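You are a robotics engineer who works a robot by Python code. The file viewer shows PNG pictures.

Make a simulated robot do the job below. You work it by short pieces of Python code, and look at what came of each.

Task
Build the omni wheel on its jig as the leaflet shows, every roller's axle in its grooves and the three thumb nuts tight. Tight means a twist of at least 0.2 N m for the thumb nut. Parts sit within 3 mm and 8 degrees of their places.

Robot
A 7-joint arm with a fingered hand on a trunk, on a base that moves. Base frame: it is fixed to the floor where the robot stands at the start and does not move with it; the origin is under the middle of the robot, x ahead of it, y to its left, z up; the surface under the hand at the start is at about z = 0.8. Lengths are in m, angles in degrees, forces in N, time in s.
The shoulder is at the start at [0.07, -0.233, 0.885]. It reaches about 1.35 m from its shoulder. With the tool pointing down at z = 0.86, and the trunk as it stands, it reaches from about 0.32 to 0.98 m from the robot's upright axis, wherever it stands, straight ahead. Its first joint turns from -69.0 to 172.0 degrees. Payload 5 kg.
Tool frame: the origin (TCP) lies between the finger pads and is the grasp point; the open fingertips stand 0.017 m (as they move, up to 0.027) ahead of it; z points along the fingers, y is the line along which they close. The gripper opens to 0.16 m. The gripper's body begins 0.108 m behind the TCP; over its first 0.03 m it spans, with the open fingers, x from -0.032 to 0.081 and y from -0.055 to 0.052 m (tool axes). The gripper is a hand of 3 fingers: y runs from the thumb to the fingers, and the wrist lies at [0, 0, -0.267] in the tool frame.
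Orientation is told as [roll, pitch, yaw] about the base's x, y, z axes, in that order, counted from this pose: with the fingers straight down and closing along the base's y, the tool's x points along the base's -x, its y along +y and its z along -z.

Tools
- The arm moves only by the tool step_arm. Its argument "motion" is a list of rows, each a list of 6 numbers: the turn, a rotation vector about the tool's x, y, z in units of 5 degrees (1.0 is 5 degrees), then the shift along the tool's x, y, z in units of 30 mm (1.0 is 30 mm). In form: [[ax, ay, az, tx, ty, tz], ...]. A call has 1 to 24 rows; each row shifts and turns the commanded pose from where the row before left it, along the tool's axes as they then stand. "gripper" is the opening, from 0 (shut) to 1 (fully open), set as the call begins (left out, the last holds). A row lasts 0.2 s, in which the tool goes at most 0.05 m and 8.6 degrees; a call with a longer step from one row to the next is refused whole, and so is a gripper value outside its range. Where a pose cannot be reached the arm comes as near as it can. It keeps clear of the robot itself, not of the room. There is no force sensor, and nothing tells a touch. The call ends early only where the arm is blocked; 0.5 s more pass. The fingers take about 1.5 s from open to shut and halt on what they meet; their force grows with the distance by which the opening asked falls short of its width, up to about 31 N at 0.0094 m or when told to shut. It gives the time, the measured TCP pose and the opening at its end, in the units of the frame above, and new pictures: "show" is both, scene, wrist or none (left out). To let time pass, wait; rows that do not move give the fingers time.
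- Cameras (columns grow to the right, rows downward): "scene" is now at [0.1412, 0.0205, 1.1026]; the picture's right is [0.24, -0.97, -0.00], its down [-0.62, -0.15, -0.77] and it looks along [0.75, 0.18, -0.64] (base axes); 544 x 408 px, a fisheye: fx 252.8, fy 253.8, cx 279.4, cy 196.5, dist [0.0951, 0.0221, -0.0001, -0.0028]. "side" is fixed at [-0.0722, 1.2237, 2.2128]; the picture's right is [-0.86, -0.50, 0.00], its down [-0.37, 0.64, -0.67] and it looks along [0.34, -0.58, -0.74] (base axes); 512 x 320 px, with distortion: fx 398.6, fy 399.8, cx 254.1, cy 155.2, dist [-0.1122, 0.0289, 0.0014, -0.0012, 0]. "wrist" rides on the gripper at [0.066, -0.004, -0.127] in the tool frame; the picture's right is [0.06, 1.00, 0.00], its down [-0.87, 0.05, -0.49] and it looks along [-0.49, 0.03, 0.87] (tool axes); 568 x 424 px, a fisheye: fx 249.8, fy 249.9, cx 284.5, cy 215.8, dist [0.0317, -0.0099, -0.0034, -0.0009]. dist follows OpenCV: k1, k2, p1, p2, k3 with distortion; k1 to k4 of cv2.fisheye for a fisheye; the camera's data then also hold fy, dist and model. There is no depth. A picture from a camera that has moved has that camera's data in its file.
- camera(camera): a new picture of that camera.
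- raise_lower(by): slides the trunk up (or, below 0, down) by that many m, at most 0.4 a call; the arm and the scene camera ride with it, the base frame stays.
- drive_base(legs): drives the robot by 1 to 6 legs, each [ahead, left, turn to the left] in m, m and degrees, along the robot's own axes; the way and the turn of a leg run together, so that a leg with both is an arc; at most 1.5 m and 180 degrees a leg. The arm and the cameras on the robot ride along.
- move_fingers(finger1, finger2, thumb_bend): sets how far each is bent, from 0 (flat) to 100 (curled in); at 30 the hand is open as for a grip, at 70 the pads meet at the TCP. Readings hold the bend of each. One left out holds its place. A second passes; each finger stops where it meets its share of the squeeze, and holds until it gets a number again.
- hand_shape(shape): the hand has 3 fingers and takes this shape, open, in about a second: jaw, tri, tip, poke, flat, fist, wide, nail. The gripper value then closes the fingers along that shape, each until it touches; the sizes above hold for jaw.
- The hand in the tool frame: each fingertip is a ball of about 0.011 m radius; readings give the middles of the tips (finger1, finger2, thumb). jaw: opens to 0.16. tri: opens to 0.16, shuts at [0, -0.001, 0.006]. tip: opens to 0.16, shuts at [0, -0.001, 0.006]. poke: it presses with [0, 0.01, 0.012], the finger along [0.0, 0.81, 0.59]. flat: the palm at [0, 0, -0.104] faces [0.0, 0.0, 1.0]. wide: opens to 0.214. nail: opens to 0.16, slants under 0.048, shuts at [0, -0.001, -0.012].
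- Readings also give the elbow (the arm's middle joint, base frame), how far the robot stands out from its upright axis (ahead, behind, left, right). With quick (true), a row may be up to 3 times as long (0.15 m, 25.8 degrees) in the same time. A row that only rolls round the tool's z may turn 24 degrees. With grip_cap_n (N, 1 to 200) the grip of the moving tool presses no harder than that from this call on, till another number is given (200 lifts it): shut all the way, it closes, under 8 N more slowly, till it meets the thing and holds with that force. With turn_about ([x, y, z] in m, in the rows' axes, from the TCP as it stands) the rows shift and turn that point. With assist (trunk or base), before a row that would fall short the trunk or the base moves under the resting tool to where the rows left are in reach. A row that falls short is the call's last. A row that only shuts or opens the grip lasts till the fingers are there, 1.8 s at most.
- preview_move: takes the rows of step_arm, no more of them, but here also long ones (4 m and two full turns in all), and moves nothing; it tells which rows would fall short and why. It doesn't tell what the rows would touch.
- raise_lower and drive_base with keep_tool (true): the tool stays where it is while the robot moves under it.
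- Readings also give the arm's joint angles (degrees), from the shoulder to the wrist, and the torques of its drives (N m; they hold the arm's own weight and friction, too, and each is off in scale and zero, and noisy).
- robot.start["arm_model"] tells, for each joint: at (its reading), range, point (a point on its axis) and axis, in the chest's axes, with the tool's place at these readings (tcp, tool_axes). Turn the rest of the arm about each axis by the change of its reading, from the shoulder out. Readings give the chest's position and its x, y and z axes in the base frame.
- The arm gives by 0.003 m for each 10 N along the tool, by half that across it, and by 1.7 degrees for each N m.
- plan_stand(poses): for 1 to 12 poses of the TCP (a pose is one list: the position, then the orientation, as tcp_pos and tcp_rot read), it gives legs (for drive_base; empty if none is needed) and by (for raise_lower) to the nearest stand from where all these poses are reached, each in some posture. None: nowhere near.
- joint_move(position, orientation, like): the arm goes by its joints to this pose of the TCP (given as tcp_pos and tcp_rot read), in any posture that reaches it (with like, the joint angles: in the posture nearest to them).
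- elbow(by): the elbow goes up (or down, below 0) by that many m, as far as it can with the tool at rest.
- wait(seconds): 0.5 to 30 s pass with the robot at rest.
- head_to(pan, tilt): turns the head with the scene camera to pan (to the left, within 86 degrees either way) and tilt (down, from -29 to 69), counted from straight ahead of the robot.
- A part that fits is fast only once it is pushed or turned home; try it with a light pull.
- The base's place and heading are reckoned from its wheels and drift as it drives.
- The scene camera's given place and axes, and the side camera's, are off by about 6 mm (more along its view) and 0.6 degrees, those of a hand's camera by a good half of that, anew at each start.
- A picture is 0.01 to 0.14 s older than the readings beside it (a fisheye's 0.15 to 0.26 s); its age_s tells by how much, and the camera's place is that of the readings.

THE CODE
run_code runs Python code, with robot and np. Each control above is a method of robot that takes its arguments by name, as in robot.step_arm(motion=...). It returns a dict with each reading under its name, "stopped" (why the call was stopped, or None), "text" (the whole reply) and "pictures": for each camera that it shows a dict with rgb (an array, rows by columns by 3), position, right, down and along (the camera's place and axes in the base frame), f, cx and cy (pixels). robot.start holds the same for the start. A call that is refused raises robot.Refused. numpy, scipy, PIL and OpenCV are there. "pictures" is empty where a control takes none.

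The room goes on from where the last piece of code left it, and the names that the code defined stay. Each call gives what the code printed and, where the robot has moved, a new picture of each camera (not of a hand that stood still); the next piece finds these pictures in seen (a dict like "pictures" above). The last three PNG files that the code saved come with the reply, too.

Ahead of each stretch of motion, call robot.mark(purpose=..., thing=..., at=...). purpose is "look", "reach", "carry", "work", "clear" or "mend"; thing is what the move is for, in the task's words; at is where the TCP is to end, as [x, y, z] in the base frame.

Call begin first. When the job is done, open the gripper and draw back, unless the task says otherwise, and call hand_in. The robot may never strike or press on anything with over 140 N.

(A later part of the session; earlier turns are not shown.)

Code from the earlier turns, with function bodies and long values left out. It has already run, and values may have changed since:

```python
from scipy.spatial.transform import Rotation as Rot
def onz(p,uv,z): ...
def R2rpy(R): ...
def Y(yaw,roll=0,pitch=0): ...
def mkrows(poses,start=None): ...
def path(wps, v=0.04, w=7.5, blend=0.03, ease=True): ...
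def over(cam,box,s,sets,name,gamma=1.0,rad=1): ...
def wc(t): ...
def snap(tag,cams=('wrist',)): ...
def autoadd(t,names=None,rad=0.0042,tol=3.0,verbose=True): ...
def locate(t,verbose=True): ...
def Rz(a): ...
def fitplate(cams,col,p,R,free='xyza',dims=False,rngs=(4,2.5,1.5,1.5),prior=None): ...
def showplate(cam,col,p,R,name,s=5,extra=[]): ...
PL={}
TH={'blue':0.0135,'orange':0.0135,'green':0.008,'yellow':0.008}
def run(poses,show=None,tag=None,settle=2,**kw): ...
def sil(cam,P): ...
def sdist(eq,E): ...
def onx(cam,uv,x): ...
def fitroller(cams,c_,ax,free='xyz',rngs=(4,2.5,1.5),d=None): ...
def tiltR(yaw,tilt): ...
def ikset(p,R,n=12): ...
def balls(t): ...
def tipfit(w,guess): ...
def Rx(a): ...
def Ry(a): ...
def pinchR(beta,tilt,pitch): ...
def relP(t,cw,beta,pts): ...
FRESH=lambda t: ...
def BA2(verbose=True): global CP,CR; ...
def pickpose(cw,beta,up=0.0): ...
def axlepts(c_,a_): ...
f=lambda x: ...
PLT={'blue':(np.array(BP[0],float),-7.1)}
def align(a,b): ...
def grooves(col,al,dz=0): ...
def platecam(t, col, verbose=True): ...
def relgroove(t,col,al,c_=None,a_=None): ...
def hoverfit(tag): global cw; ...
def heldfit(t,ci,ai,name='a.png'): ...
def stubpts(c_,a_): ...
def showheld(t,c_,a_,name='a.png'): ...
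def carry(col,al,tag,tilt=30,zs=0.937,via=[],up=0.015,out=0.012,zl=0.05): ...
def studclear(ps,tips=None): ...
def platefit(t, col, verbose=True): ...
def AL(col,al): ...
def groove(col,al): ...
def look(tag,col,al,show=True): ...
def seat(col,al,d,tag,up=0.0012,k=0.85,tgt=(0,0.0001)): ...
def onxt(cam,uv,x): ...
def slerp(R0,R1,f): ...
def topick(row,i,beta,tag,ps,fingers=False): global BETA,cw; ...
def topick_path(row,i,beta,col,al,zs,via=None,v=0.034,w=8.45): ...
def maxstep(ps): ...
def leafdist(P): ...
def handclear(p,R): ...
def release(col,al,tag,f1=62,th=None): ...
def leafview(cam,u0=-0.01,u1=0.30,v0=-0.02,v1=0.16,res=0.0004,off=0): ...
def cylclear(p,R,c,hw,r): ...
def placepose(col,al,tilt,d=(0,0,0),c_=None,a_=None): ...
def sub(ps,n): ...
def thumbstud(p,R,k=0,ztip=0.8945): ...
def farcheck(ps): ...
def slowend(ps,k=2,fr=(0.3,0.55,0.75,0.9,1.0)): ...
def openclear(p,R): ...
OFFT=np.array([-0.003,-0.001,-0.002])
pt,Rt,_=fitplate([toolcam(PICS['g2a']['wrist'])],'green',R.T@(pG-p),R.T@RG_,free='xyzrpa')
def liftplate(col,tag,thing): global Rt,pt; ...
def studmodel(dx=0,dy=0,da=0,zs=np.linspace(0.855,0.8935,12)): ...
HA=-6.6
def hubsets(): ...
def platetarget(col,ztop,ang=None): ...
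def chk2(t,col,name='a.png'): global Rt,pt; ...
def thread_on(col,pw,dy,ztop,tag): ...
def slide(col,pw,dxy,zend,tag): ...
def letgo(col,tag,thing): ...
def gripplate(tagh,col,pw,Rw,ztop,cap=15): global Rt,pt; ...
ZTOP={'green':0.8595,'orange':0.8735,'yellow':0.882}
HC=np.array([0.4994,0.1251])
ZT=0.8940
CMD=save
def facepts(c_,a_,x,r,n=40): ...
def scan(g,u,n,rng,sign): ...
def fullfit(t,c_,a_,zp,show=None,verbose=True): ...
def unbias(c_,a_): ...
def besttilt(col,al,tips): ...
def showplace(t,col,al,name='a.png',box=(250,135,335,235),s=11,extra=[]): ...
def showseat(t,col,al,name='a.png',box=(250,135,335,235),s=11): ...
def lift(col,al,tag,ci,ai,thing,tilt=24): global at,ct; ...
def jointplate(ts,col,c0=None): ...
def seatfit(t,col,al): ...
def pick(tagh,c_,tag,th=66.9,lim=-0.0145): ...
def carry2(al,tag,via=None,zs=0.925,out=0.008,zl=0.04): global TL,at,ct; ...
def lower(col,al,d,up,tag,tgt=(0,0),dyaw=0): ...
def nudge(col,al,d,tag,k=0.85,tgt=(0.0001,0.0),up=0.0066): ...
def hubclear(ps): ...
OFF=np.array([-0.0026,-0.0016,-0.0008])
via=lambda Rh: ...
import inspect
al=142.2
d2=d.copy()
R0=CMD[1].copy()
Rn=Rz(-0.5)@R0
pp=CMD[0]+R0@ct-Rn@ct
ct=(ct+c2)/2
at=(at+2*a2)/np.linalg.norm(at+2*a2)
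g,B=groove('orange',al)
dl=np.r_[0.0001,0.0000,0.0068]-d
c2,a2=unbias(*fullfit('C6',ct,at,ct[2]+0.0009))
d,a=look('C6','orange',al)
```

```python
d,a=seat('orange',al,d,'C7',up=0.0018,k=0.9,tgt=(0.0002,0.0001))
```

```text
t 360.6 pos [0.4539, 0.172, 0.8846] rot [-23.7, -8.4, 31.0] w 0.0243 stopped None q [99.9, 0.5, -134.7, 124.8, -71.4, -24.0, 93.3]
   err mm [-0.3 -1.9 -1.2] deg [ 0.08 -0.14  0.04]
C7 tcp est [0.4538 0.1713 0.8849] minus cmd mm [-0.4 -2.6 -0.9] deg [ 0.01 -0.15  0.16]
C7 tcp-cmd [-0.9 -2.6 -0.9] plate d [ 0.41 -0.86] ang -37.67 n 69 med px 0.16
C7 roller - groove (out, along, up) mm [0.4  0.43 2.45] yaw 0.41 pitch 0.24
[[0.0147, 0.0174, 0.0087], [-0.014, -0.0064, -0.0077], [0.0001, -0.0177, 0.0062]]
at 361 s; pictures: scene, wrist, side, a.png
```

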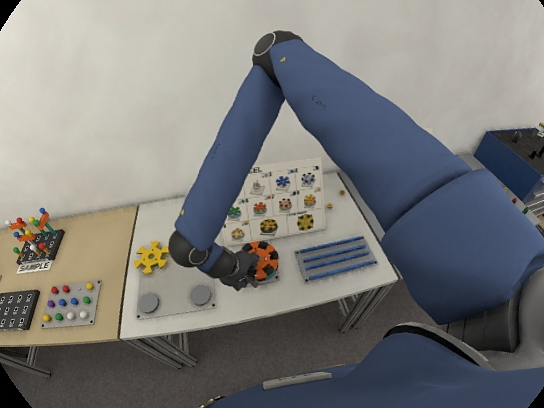

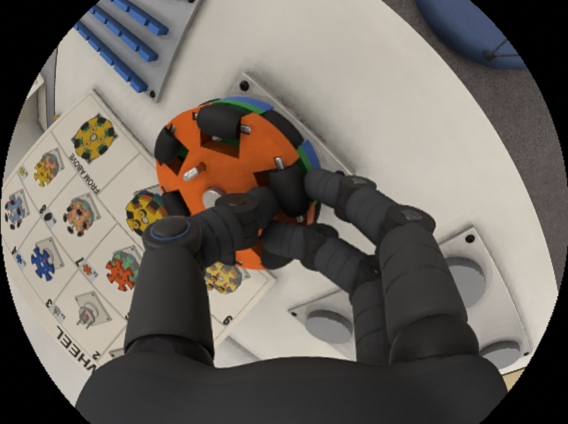

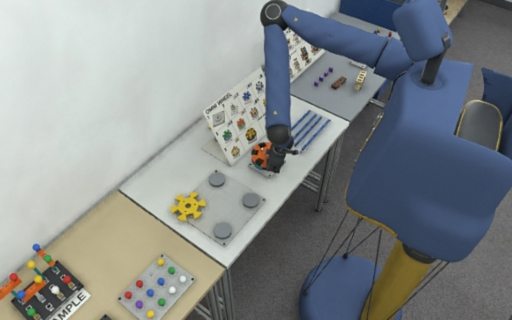

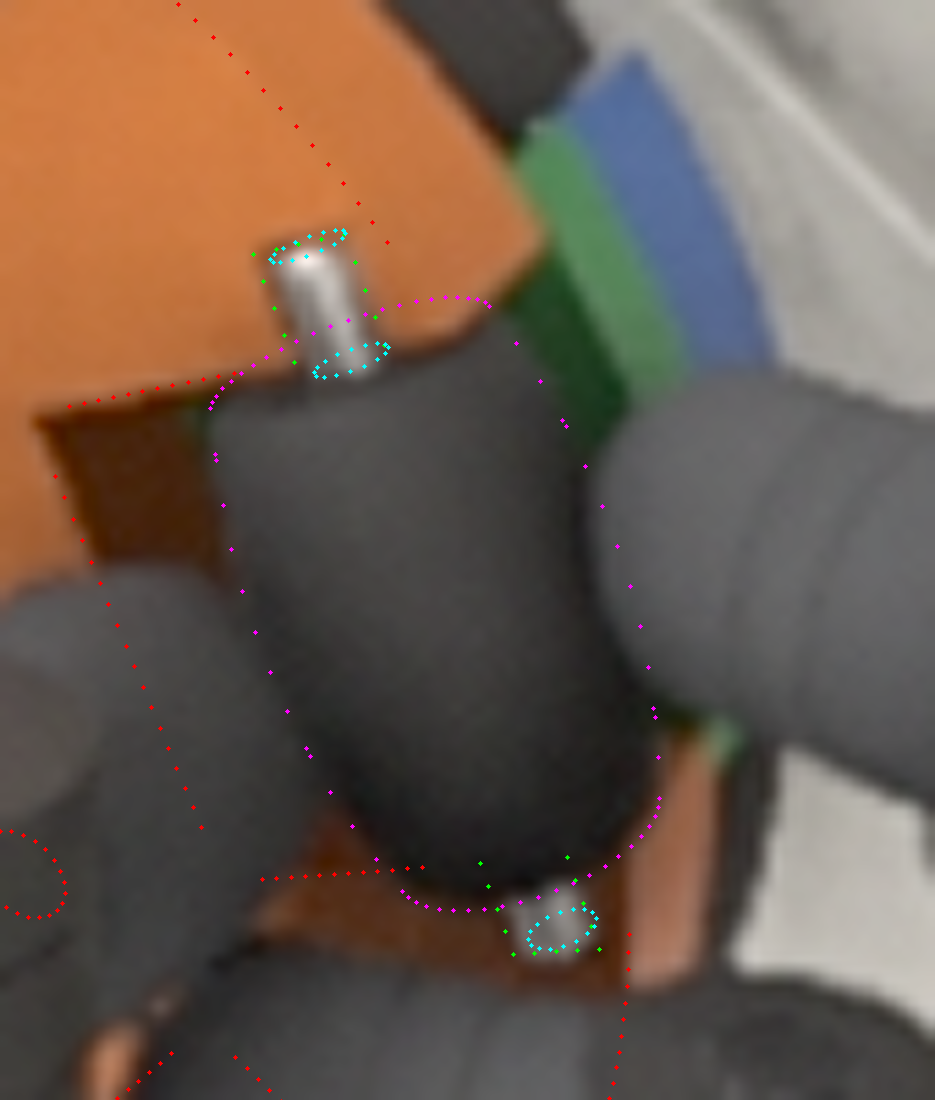

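```python
release('orange',al,'C8',th=65.3); seatfit('C8','orange',al)
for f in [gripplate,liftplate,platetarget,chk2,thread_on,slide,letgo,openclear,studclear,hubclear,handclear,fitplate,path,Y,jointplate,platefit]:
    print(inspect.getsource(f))
print(PL,ZTOP,TH,PLT,HC,HA,ZT)
```

```text
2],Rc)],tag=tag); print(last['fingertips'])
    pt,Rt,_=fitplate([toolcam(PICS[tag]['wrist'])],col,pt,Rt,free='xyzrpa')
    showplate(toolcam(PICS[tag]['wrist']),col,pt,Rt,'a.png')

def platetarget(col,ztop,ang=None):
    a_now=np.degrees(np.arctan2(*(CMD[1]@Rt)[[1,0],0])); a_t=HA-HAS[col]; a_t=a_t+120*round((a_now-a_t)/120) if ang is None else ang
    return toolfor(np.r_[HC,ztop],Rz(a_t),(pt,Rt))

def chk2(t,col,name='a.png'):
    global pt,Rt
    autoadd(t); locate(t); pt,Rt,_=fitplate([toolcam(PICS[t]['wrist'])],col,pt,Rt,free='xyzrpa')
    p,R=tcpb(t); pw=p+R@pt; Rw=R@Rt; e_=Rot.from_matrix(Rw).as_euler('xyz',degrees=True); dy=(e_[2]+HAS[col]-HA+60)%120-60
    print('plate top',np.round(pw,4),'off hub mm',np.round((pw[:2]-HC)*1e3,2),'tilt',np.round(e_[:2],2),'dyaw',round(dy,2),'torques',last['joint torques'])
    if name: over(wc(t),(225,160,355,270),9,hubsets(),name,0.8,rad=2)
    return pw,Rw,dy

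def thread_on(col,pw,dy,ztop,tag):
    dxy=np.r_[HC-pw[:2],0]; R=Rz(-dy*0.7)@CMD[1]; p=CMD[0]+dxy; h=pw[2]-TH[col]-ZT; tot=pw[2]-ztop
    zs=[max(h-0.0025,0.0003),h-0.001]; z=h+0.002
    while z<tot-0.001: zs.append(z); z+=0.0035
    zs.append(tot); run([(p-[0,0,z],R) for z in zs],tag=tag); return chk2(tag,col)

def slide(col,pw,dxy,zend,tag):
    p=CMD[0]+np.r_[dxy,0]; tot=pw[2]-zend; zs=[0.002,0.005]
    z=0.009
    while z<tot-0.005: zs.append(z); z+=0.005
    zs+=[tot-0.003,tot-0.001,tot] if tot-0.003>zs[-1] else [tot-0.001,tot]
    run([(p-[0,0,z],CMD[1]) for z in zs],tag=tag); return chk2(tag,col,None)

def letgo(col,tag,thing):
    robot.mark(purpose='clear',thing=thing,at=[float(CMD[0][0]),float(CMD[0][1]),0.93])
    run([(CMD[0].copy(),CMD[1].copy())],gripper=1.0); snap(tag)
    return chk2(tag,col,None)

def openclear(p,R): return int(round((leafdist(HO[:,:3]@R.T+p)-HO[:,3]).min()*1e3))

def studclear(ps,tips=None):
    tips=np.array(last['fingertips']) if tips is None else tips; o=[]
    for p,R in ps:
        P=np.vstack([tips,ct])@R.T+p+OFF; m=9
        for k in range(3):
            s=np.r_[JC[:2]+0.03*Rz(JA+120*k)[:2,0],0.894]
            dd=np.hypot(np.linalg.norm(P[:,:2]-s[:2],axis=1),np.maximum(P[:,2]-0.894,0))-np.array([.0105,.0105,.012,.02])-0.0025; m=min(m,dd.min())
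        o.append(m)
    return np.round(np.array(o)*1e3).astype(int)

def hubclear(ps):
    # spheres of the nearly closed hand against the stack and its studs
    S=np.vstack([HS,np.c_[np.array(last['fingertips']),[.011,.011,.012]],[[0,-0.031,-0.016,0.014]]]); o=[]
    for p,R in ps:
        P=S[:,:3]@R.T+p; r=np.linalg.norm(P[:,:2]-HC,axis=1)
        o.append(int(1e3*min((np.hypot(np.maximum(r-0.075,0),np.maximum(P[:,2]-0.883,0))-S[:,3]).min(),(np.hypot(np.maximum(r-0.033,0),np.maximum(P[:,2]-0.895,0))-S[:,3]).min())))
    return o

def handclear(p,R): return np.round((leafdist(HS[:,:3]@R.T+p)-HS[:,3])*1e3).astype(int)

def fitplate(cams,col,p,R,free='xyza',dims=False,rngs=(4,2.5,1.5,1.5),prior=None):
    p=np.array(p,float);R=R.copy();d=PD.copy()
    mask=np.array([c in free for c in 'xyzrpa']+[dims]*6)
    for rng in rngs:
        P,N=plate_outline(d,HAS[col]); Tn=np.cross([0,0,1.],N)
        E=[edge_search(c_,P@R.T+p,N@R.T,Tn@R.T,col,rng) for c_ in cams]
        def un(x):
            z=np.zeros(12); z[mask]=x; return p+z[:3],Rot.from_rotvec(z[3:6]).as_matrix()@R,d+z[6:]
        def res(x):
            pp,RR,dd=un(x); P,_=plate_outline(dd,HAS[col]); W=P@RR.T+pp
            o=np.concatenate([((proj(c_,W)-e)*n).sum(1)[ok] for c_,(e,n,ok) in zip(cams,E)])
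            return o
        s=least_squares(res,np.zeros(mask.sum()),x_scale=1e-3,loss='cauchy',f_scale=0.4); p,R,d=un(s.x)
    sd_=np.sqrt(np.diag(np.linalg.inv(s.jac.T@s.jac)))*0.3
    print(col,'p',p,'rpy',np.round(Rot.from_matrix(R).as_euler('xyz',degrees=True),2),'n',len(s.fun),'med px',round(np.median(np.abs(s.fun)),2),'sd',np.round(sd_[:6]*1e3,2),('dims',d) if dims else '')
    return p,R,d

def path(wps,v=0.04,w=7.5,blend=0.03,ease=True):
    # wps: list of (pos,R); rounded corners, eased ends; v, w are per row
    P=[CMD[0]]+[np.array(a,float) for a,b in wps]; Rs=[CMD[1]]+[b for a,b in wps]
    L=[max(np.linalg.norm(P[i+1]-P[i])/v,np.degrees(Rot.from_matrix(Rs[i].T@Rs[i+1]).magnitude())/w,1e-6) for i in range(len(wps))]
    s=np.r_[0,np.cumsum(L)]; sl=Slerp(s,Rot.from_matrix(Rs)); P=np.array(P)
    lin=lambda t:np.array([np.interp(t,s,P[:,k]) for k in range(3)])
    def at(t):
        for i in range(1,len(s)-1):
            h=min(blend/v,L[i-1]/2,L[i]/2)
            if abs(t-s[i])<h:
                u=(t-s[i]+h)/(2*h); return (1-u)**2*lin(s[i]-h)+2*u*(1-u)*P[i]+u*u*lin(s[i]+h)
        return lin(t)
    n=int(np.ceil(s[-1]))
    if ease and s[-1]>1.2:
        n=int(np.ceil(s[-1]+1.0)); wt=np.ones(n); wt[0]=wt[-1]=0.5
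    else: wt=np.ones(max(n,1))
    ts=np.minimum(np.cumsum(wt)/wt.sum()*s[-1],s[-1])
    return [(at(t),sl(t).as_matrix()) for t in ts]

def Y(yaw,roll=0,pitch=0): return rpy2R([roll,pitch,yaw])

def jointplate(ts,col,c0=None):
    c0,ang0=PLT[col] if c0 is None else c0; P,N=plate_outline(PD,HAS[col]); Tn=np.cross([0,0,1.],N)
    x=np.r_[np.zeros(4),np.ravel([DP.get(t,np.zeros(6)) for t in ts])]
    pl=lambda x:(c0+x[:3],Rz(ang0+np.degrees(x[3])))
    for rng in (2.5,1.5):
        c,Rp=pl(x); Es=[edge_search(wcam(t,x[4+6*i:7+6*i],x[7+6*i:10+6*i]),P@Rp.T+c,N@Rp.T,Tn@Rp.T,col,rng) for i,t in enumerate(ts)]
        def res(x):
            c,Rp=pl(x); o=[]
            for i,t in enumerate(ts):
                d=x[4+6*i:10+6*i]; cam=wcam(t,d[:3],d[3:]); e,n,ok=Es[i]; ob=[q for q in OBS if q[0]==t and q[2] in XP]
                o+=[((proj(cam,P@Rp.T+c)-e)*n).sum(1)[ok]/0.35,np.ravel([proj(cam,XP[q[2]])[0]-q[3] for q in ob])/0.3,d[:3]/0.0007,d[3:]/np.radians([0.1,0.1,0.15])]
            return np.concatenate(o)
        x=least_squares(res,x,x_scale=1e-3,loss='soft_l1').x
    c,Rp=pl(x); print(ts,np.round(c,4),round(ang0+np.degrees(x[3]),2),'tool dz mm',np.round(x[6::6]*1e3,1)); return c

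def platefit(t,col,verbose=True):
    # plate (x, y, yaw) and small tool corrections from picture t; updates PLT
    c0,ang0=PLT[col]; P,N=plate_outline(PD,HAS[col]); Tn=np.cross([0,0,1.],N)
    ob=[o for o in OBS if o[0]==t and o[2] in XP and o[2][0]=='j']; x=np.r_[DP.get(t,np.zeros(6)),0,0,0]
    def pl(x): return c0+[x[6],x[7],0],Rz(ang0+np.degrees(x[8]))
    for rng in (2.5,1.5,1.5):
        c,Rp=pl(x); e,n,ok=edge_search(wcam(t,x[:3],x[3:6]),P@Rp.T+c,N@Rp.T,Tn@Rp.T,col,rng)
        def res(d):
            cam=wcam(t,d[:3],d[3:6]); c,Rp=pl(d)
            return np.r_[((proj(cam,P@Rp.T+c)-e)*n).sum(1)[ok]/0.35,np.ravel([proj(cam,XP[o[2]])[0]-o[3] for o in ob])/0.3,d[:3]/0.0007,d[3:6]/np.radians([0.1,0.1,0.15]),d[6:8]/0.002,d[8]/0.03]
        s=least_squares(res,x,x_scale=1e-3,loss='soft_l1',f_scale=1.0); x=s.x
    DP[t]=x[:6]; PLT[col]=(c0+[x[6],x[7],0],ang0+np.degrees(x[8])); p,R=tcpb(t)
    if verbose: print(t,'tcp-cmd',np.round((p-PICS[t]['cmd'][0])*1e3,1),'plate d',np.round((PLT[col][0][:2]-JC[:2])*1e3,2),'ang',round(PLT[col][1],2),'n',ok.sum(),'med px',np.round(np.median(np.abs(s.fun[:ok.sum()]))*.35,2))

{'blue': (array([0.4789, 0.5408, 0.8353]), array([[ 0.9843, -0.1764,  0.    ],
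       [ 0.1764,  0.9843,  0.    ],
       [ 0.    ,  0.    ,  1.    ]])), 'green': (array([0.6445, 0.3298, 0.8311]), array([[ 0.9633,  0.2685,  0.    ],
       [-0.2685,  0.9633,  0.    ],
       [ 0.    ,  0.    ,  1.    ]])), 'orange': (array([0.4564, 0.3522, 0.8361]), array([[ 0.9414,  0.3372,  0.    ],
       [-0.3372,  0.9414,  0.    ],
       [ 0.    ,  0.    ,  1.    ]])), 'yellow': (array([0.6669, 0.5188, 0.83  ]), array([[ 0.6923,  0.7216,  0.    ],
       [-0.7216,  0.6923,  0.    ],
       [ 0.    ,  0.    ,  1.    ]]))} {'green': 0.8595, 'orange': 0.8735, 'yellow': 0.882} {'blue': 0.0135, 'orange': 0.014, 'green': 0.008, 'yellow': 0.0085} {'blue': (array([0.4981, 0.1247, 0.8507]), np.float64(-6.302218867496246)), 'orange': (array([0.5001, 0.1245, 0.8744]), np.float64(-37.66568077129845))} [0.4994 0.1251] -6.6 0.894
at 362 s; pictures: scene, wrist, side, a.png
```

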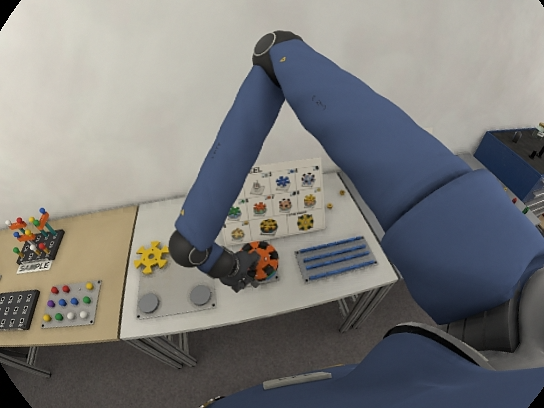

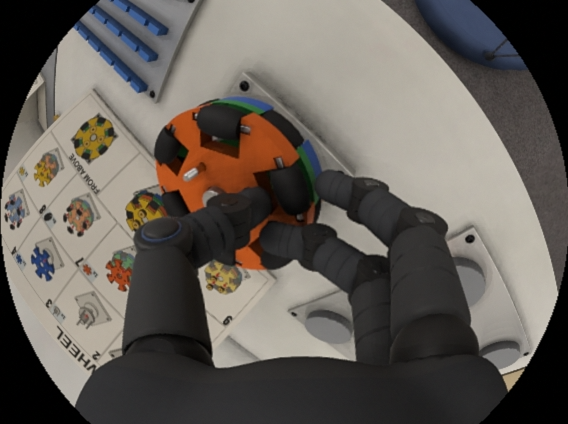

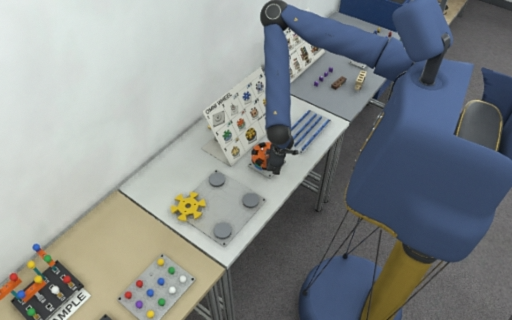

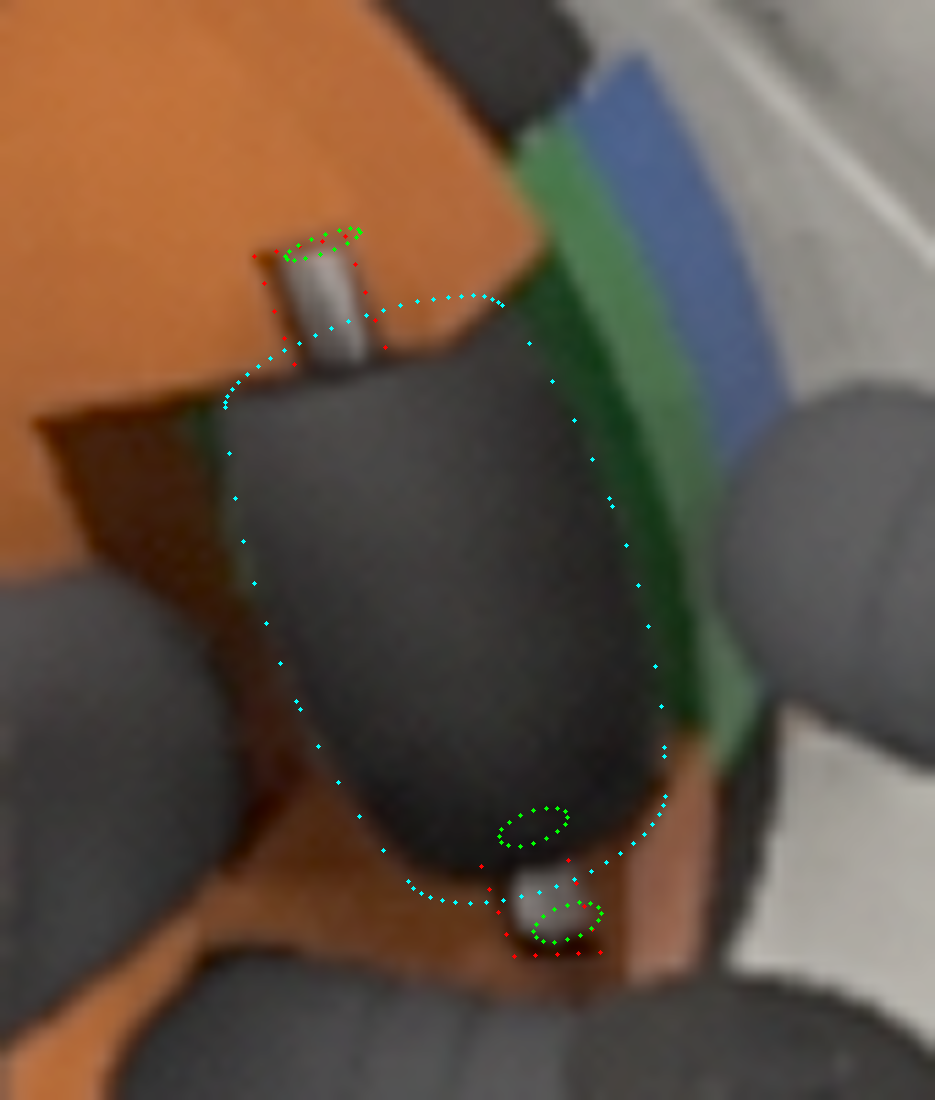

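```python
g,B=groove('orange',al)
pYc=PL['yellow'][0]; Rh=Y(13.8); ph=np.r_[pYc[:2],0.8635]-OFFT
top=CMD[0]+B[:,0]*0.006; top[2]=0.94
ps=[(CMD[0]+[0,0,0.004],CMD[1])]+path([(top,CMD[1]),(np.array([0.50,0.28,0.945]),slerp(CMD[1],Rh,0.55)),(np.r_[ph[:2]-[0.01,0.02],0.915],Rh),(ph,Rh)],v=0.036,w=8.0,blend=0.03)
k=next(i for i,(p_,R_) in enumerate(ps) if p_[2]>0.932)+1
print(len(ps),k,maxstep(ps),studclear(ps[:k]),[openclear(p_,R_) for p_,R_ in ps[k:]])
print([np.round(p_,3).tolist() for p_,R_ in ps])
print(robot.preview_move(motion=mkrows(sub(ps,min(24,len(ps)))))['text'][:300])
```

```text
16 3 [ 5.  35.5] [11 15 32] [171, 160, 149, 135, 119, 110, 111, 121, 138, 161, 183, 198, 205]
[[0.454, 0.174, 0.89], [0.453, 0.175, 0.903], [0.453, 0.183, 0.933], [0.465, 0.208, 0.941], [0.48, 0.24, 0.943], [0.496, 0.271, 0.944], [0.515, 0.301, 0.942], [0.536, 0.33, 0.938], [0.557, 0.358, 0.934], [0.578, 0.387, 0.93], [0.598, 0.415, 0.927], [0.619, 0.444, 0.923], [0.64, 0.472, 0.919], [0.658, 0.498, 0.909], [0.667, 0.513, 0.882], [0.67, 0.52, 0.866]]
every row is in reach
fingertips at the last pose, as now bent (base frame): [[0.646, 0.54, 0.857], [0.683, 0.515, 0.871], [0.672, 0.497, 0.858]]
at 362 s; pictures: scene, wrist, side
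```

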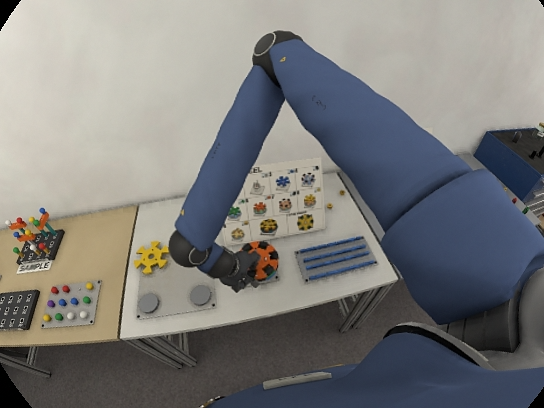

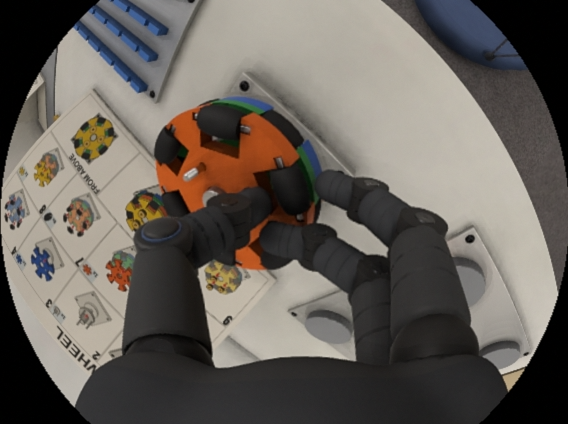

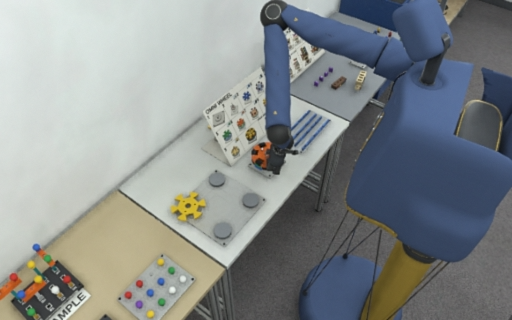

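```python
robot.mark(purpose='clear',thing='roller set in its grooves',at=[float(v) for v in ps[3][0]+OFF])
run(ps[:4]); snap('D0')
crop_=over(wc('D0'),(150,60,390,280),5,[np.zeros((1,2))],'b.png',0.8,rad=1)
robot.mark(purpose='reach',thing='yellow cover',at=[float(pYc[0]),float(pYc[1]),0.832])
run(ps[4:],gripper=1.0,grip_cap_n=15,tag='D1')
autoadd('D1'); locate('D1')
pY,RY,_=fitplate([wc('D1')],'yellow',*PL['yellow'],free='xyza')
showplate(wc('D1'),'yellow',pY,RY,'a.png')
```

```text
t 363.1 pos [0.4633, 0.2062, 0.9399] rot [-19.7, -7.6, 28.1] w 0.0361 stopped None q [104.8, 2.7, -128.4, 125.3, -70.7, -15.6, 92.0]
   err mm [-1.3 -1.9 -1.6] deg [ 0.04 -0.22  0.18]
D0 tcp est [0.4643 0.206  0.94  ] minus cmd mm [-0.2 -2.2 -1.5] deg [-0.02 -0.21  0.16]
t 366.9 pos [0.6666, 0.5177, 0.8635] rot [-0.3, 0.1, 14.1] w 0.1596 stopped None q [90.4, -13.3, -121.1, 65.7, -61.5, 12.3, 67.8]
   err mm [-3.3 -2.1 -2. ] deg [-0.32  0.02  0.3 ]
D1 tcp est [0.6675 0.5183 0.8638] minus cmd mm [-2.3 -1.5 -1.7] deg [-0.29 -0.02  0.29]
D1 []
D1 tcp [0.6675 0.5183 0.8638] [-0.28  0.05 14.09] minus cmd [-2.3 -1.5 -1.7] px None
yellow p [0.6665 0.5197 0.8292] rpy [  0.     0.   -45.63] n 180 med px 0.1 sd [0.04 0.03 0.08 0.74]
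at 367 s; pictures: scene, wrist, side, b.png, a.png
```

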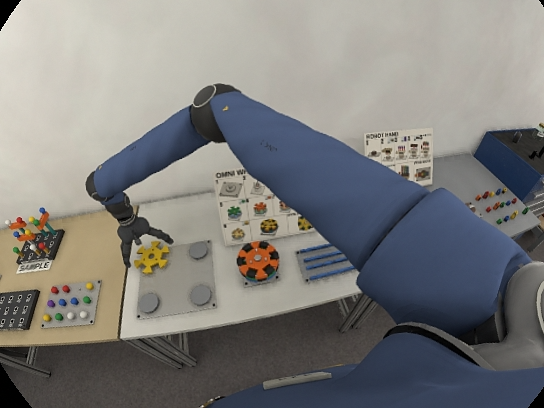

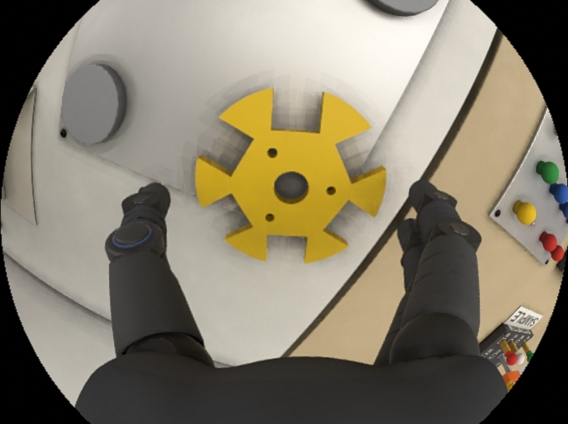

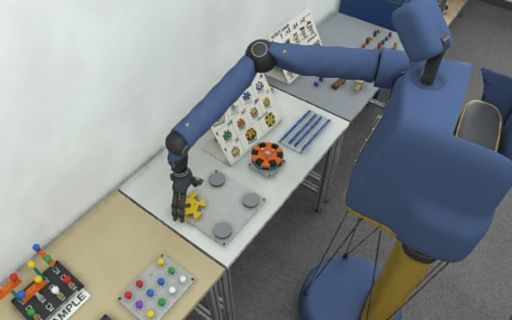

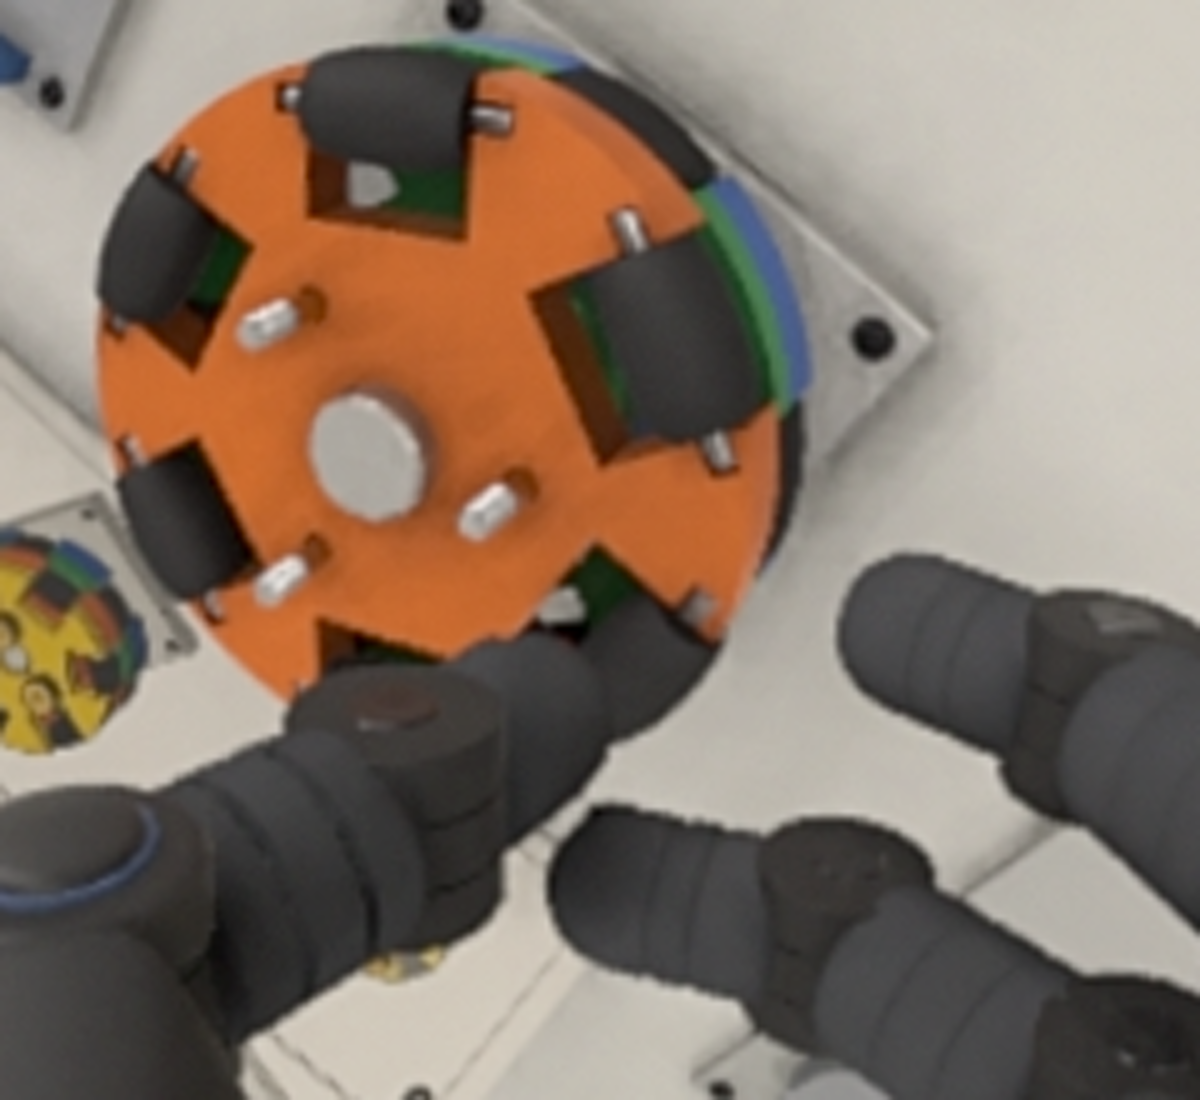

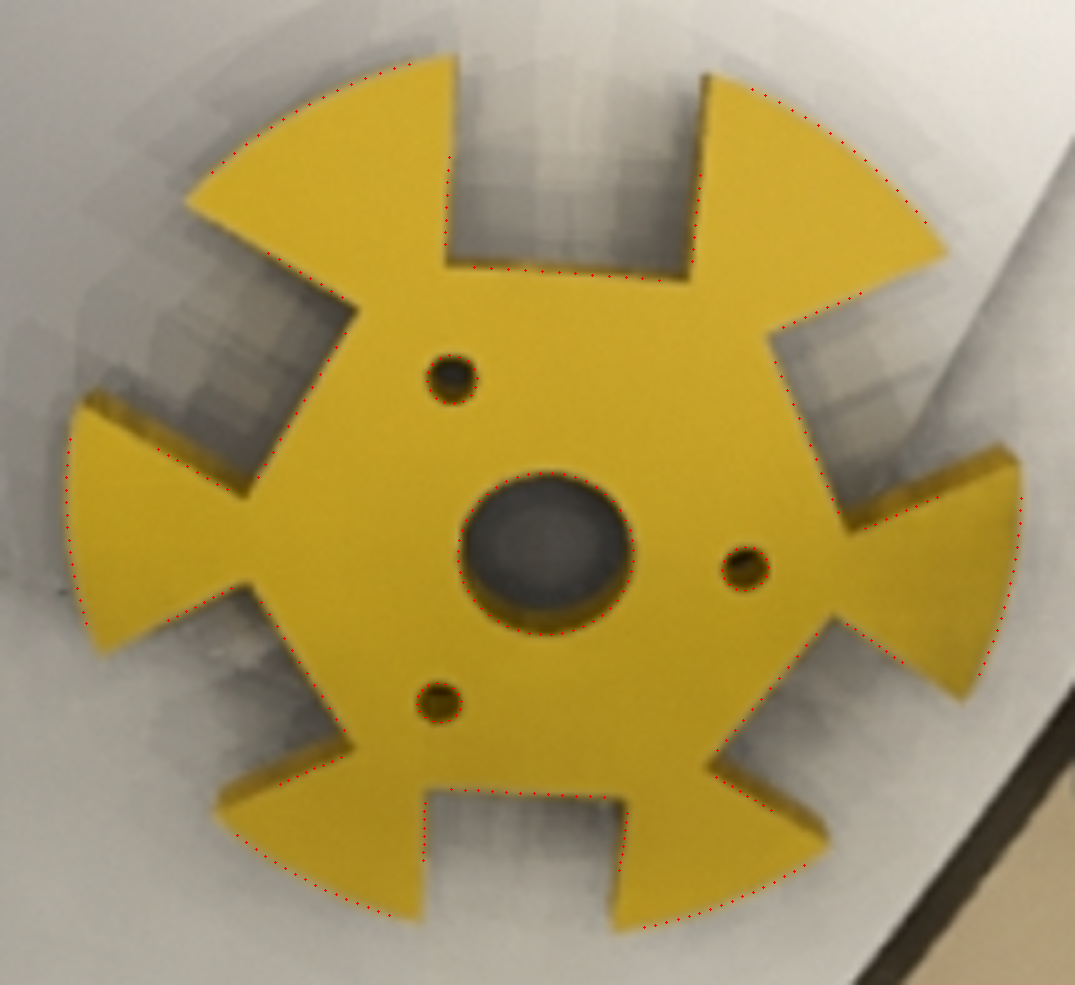

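```python
gripplate('D1','yellow',pY,RY,0.0022,cap=15)
liftplate('yellow','D2','yellow cover onto the studs')
autoadd('D0'); locate('D0'); platefit('D0','orange')
over(wc('D0'),(185,105,275,195),11,hubsets(),'b.png',0.9,rad=2)
print(pt,Rot.from_matrix(CMD[1]@Rt).as_euler('xyz',degrees=True))
```

```text
move [ -1.    1.4 -32.4] dyaw 0.27
t 368.2 pos [0.6658, 0.5198, 0.8304] rot [0.2, -0.2, 14.1] w 0.1596 stopped None q [87.8, -13.8, -122.0, 63.6, -60.1, 11.0, 66.9]
   err mm [-3.1 -1.4 -2.7] deg [-0.04 -0.17  0.03]
t 369.7 pos [0.6658, 0.5198, 0.8309] rot [0.1, -0.2, 14.1] w 0.1392 stopped None q [87.8, -13.8, -122.0, 63.6, -60.2, 11.0, 66.9]
   err mm [-3.1 -1.4 -2.2] deg [-0.14 -0.19  0.03]
[[0.0148, 0.079, 0.0075], [-0.0144, 0.0789, 0.007], [0.0007, -0.0832, 0.0058]]
t 370.8 pos [0.6653, 0.52, 0.8423] rot [0.2, -0.2, 14.1] w 0.1383 stopped None q [88.6, -13.4, -121.3, 64.5, -60.7, 11.1, 67.1]
   err mm [-3.6 -1.2 -2.8] deg [-0.04 -0.17  0.03]
D2 tcp est [0.6665 0.52   0.843 ] minus cmd mm [-2.4 -1.2 -2.1] deg [-0.09 -0.24  0.02]
[[0.015, 0.0772, 0.0069], [-0.0147, 0.0781, 0.0074], [0.0007, -0.0832, 0.0058]]
yellow p [-0.0002 -0.0008  0.0017] rpy [-179.65   -0.04 -120.3 ] n 163 med px 0.1 sd [0.04 0.03 0.08 1.7  1.45 0.86] 
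D0 [('rFL', array([2.8, 0.5]))]
D0 tcp [0.4644 0.2033 0.9421] [-19.84  -7.53  28.08] minus cmd [-0.2 -4.8  0.7] px 0.1
D0 tcp-cmd [-0.4 -2.4 -0.9] plate d [1.61 1.84] ang -37.98 n 128 med px 0.18
[-0.0002 -0.0008  0.0017] [  0.5378   0.2637 -45.6249]
at 371 s; pictures: scene, wrist, side, a.png, b.png
```

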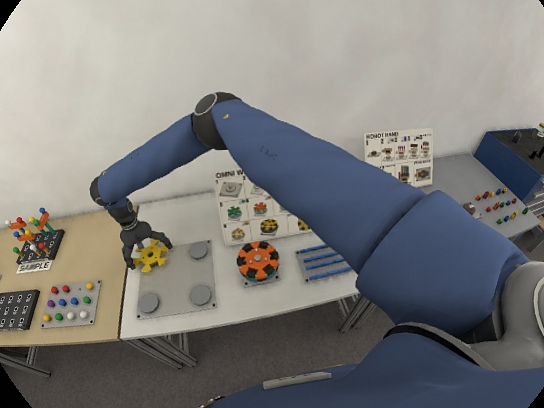

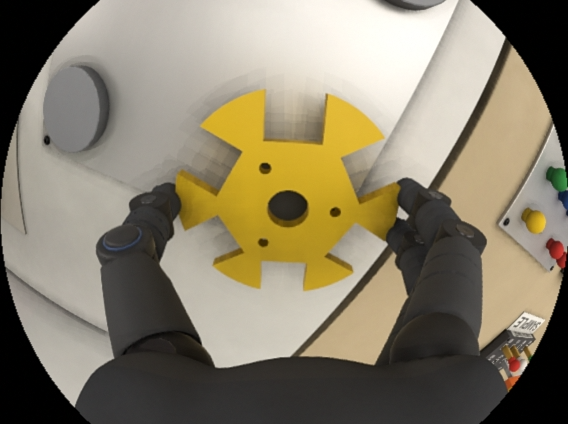

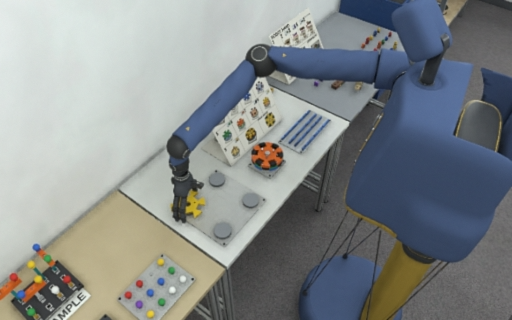

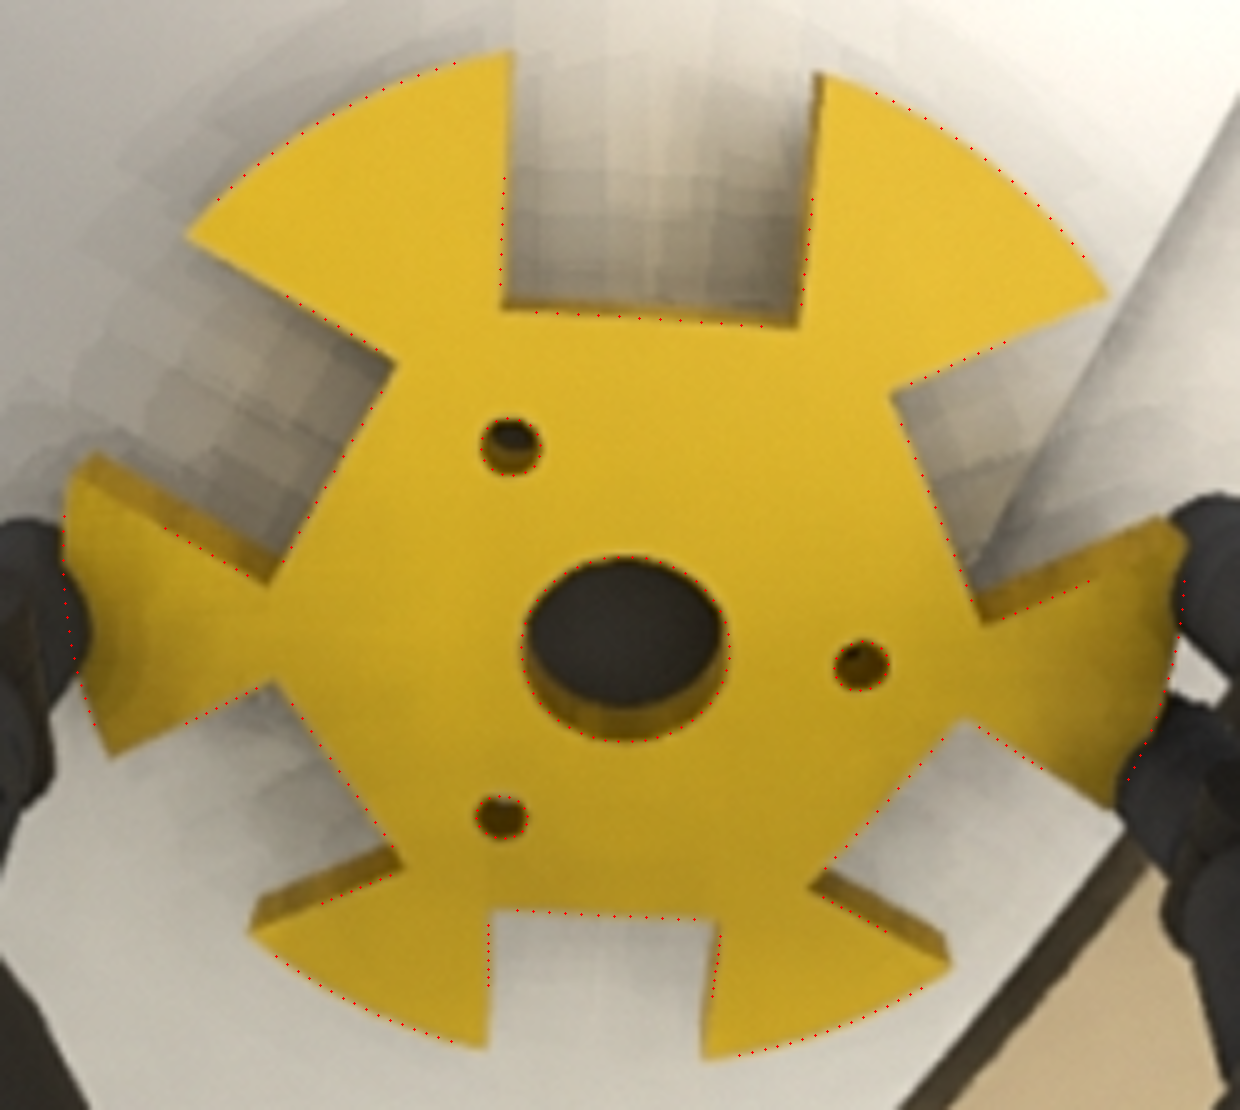

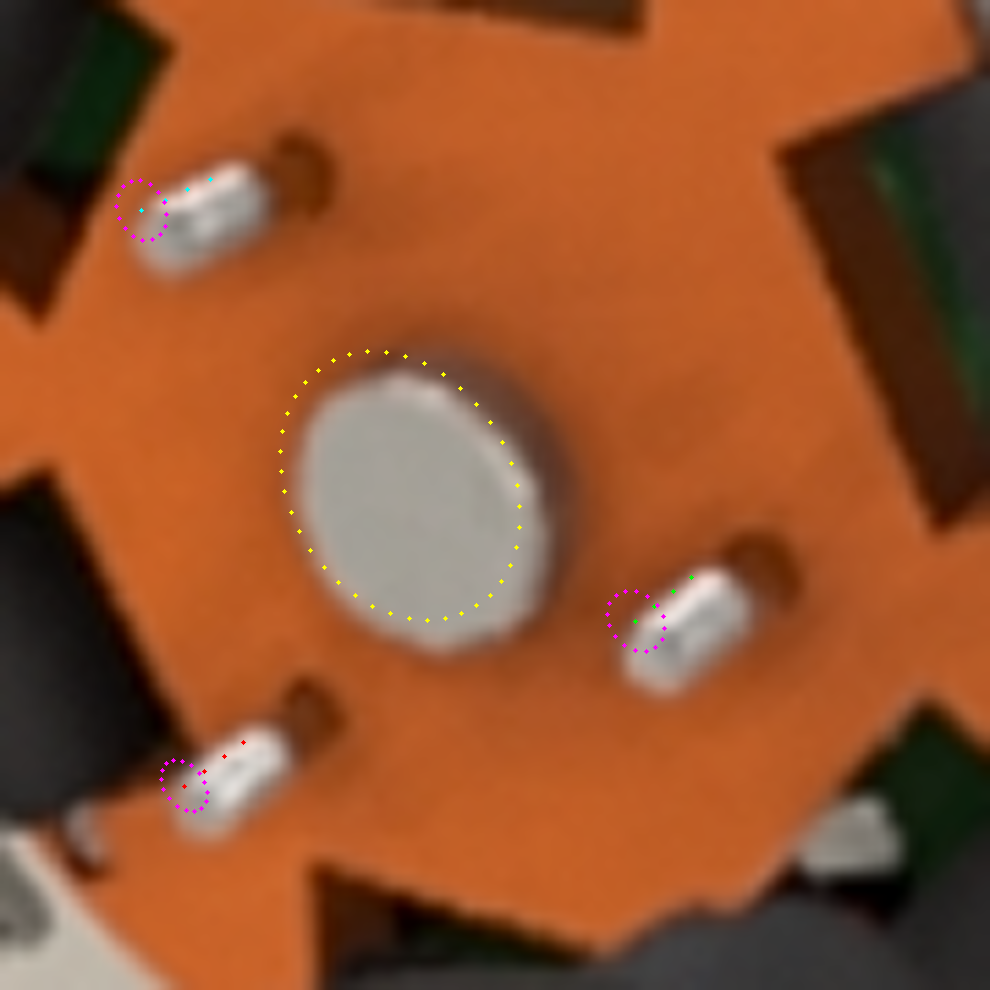

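```python
cD,aD=PLT['orange']; cam=wc('D0')
uv=np.array([[167,243],[655,660],[205,810]])/11+[185,105]-0.5
S_=onz(cam,uv,ZT); cen=S_.mean(0); print(np.round(S_,4),np.round((cen-cD)*1e3,2),np.round(np.linalg.norm((S_-cen)[:,:2],axis=1),4))
print('stud angles',[round((np.degrees(np.arctan2(*(s-cen)[[1,0]]))+60)%120-60,2) for s in S_],'plate ang+30',aD+30)
print('post',np.round((onz(cam,np.array([[422,512]])/11+[185,105]-0.5,0.881)[0]-cD)*1e3,2))
PLT['orange']=(np.array([0.5000,0.1245,0.8744]),-37.7)
for t in ['C4','C5','C6','C7','C8','B11','B14']: 
    print(t,end=' '); platefit(t,'orange')
PLT['orange']=(np.array([0.5000,0.1245,0.8744]),-37.7)
```

```text
[[0.4827 0.1041 0.894 ]
 [0.4894 0.1553 0.894 ]
 [0.5301 0.1243 0.894 ]] [-0.63  0.75 19.6 ] [0.0298 0.0296 0.0295]
stud angles [np.float64(-7.14), np.float64(-7.56), np.float64(-7.04)] plate ang+30 -7.9809468482287755
post [-1.37  0.79  6.6 ]
C4 C4 tcp-cmd [-1.5 -1.2 -0.9] plate d [ 0.38 -0.68] ang -37.59 n 75 med px 0.2
C5 C5 tcp-cmd [-1.1 -2.4 -1.1] plate d [ 0.35 -0.88] ang -37.75 n 68 med px 0.18
C6 C6 tcp-cmd [-0.5 -2.4 -1.6] plate d [ 0.31 -0.83] ang -37.72 n 74 med px 0.15
C7 C7 tcp-cmd [-0.9 -2.6 -0.9] plate d [ 0.41 -0.86] ang -37.67 n 69 med px 0.16
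C8 C8 tcp-cmd [-1.  -2.8 -1.2] plate d [ 0.33 -0.86] ang -37.67 n 70 med px 0.16
B11 B11 tcp-cmd [-1.  -2.9 -1.3] plate d [-0.05 -0.08] ang -37.86 n 92 med px 0.16
B14 B14 tcp-cmd [-1.3 -3.4 -0.5] plate d [ 0.18 -1.15] ang -37.79 n 92 med px 0.16
at 371 s; pictures: none, as the robot has not moved
```

```python
HA=-7.2
pj,Rj=platetarget('yellow',ZT+TH['yellow']+0.004); print(pj,R2rpy(Rj))
OFFJ=np.array([-0.0018,-0.0015,-0.0018]); pc=pj-OFFJ
ps=path([(np.r_[CMD[0][:2]-[0.005,0.01],0.90],CMD[1]),(np.array([0.56,0.30,0.935]),slerp(CMD[1],Rj,0.6)),(np.r_[pc[:2],0.932],Rj),(pc,Rj)],v=0.036,w=7,blend=0.02)
ps=ps[:-1]+[((ps[-2][0]+3*pc)/4,Rj),(pc,Rj)]
print(len(ps),maxstep(ps),[openclear(p_,R_) for p_,R_ in ps]); print([np.round(p_,3).tolist() for p_,R_ in ps[-6:]])
tx=robot.preview_move(motion=mkrows(sub(ps,min(24,len(ps)))))['text']; assert 'every row is in reach' in tx,tx
run(ps,tag='D3')
pw,Rw,dy=chk2('D3','yellow')
```

```text
[0.4989 0.1258 0.9082] [-0.2163  0.281  22.4976]
16 [ 0.8 35.6] [203, 194, 168, 139, 112, 91, 79, 79, 88, 93, 98, 103, 108, 110, 104, 102]
[[0.534, 0.224, 0.934], [0.522, 0.191, 0.933], [0.511, 0.157, 0.933], [0.501, 0.128, 0.927], [0.501, 0.128, 0.914], [0.501, 0.127, 0.91]]
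t 375.3 pos [0.4986, 0.1271, 0.908] rot [-0.6, 0.1, 22.7] w 0.1382 stopped None q [100.1, 27.7, -125.6, 119.7, -59.4, -7.0, 64.5]
   err mm [-2.1 -0.2 -2. ] deg [-0.28 -0.31  0.2 ]
D3 tcp est [0.4994 0.1265 0.9087] minus cmd mm [-1.3 -0.8 -1.3] deg [-0.3  -0.29  0.25]
D3 [('rFL', array([0.7, 0.6]))]
D3 tcp [0.4991 0.1257 0.909 ] [-0.62  0.14 22.72] minus cmd [-1.6 -1.6 -1. ] px 0.03
yellow p [-0.0003 -0.0009  0.0017] rpy [-179.62   -0.13 -120.37] n 164 med px 0.13 sd [0.04 0.03 0.08 1.76 1.63 0.91] 
plate top [0.4998 0.125  0.9073] off hub mm [ 0.37 -0.13] tilt [-0.06 -0.33] dyaw 0.29 torques [42.35, 0.09, 18.98, 0.67, 0.02, -0.27, 0.16]
at 375 s; pictures: scene, wrist, side, a.png
```

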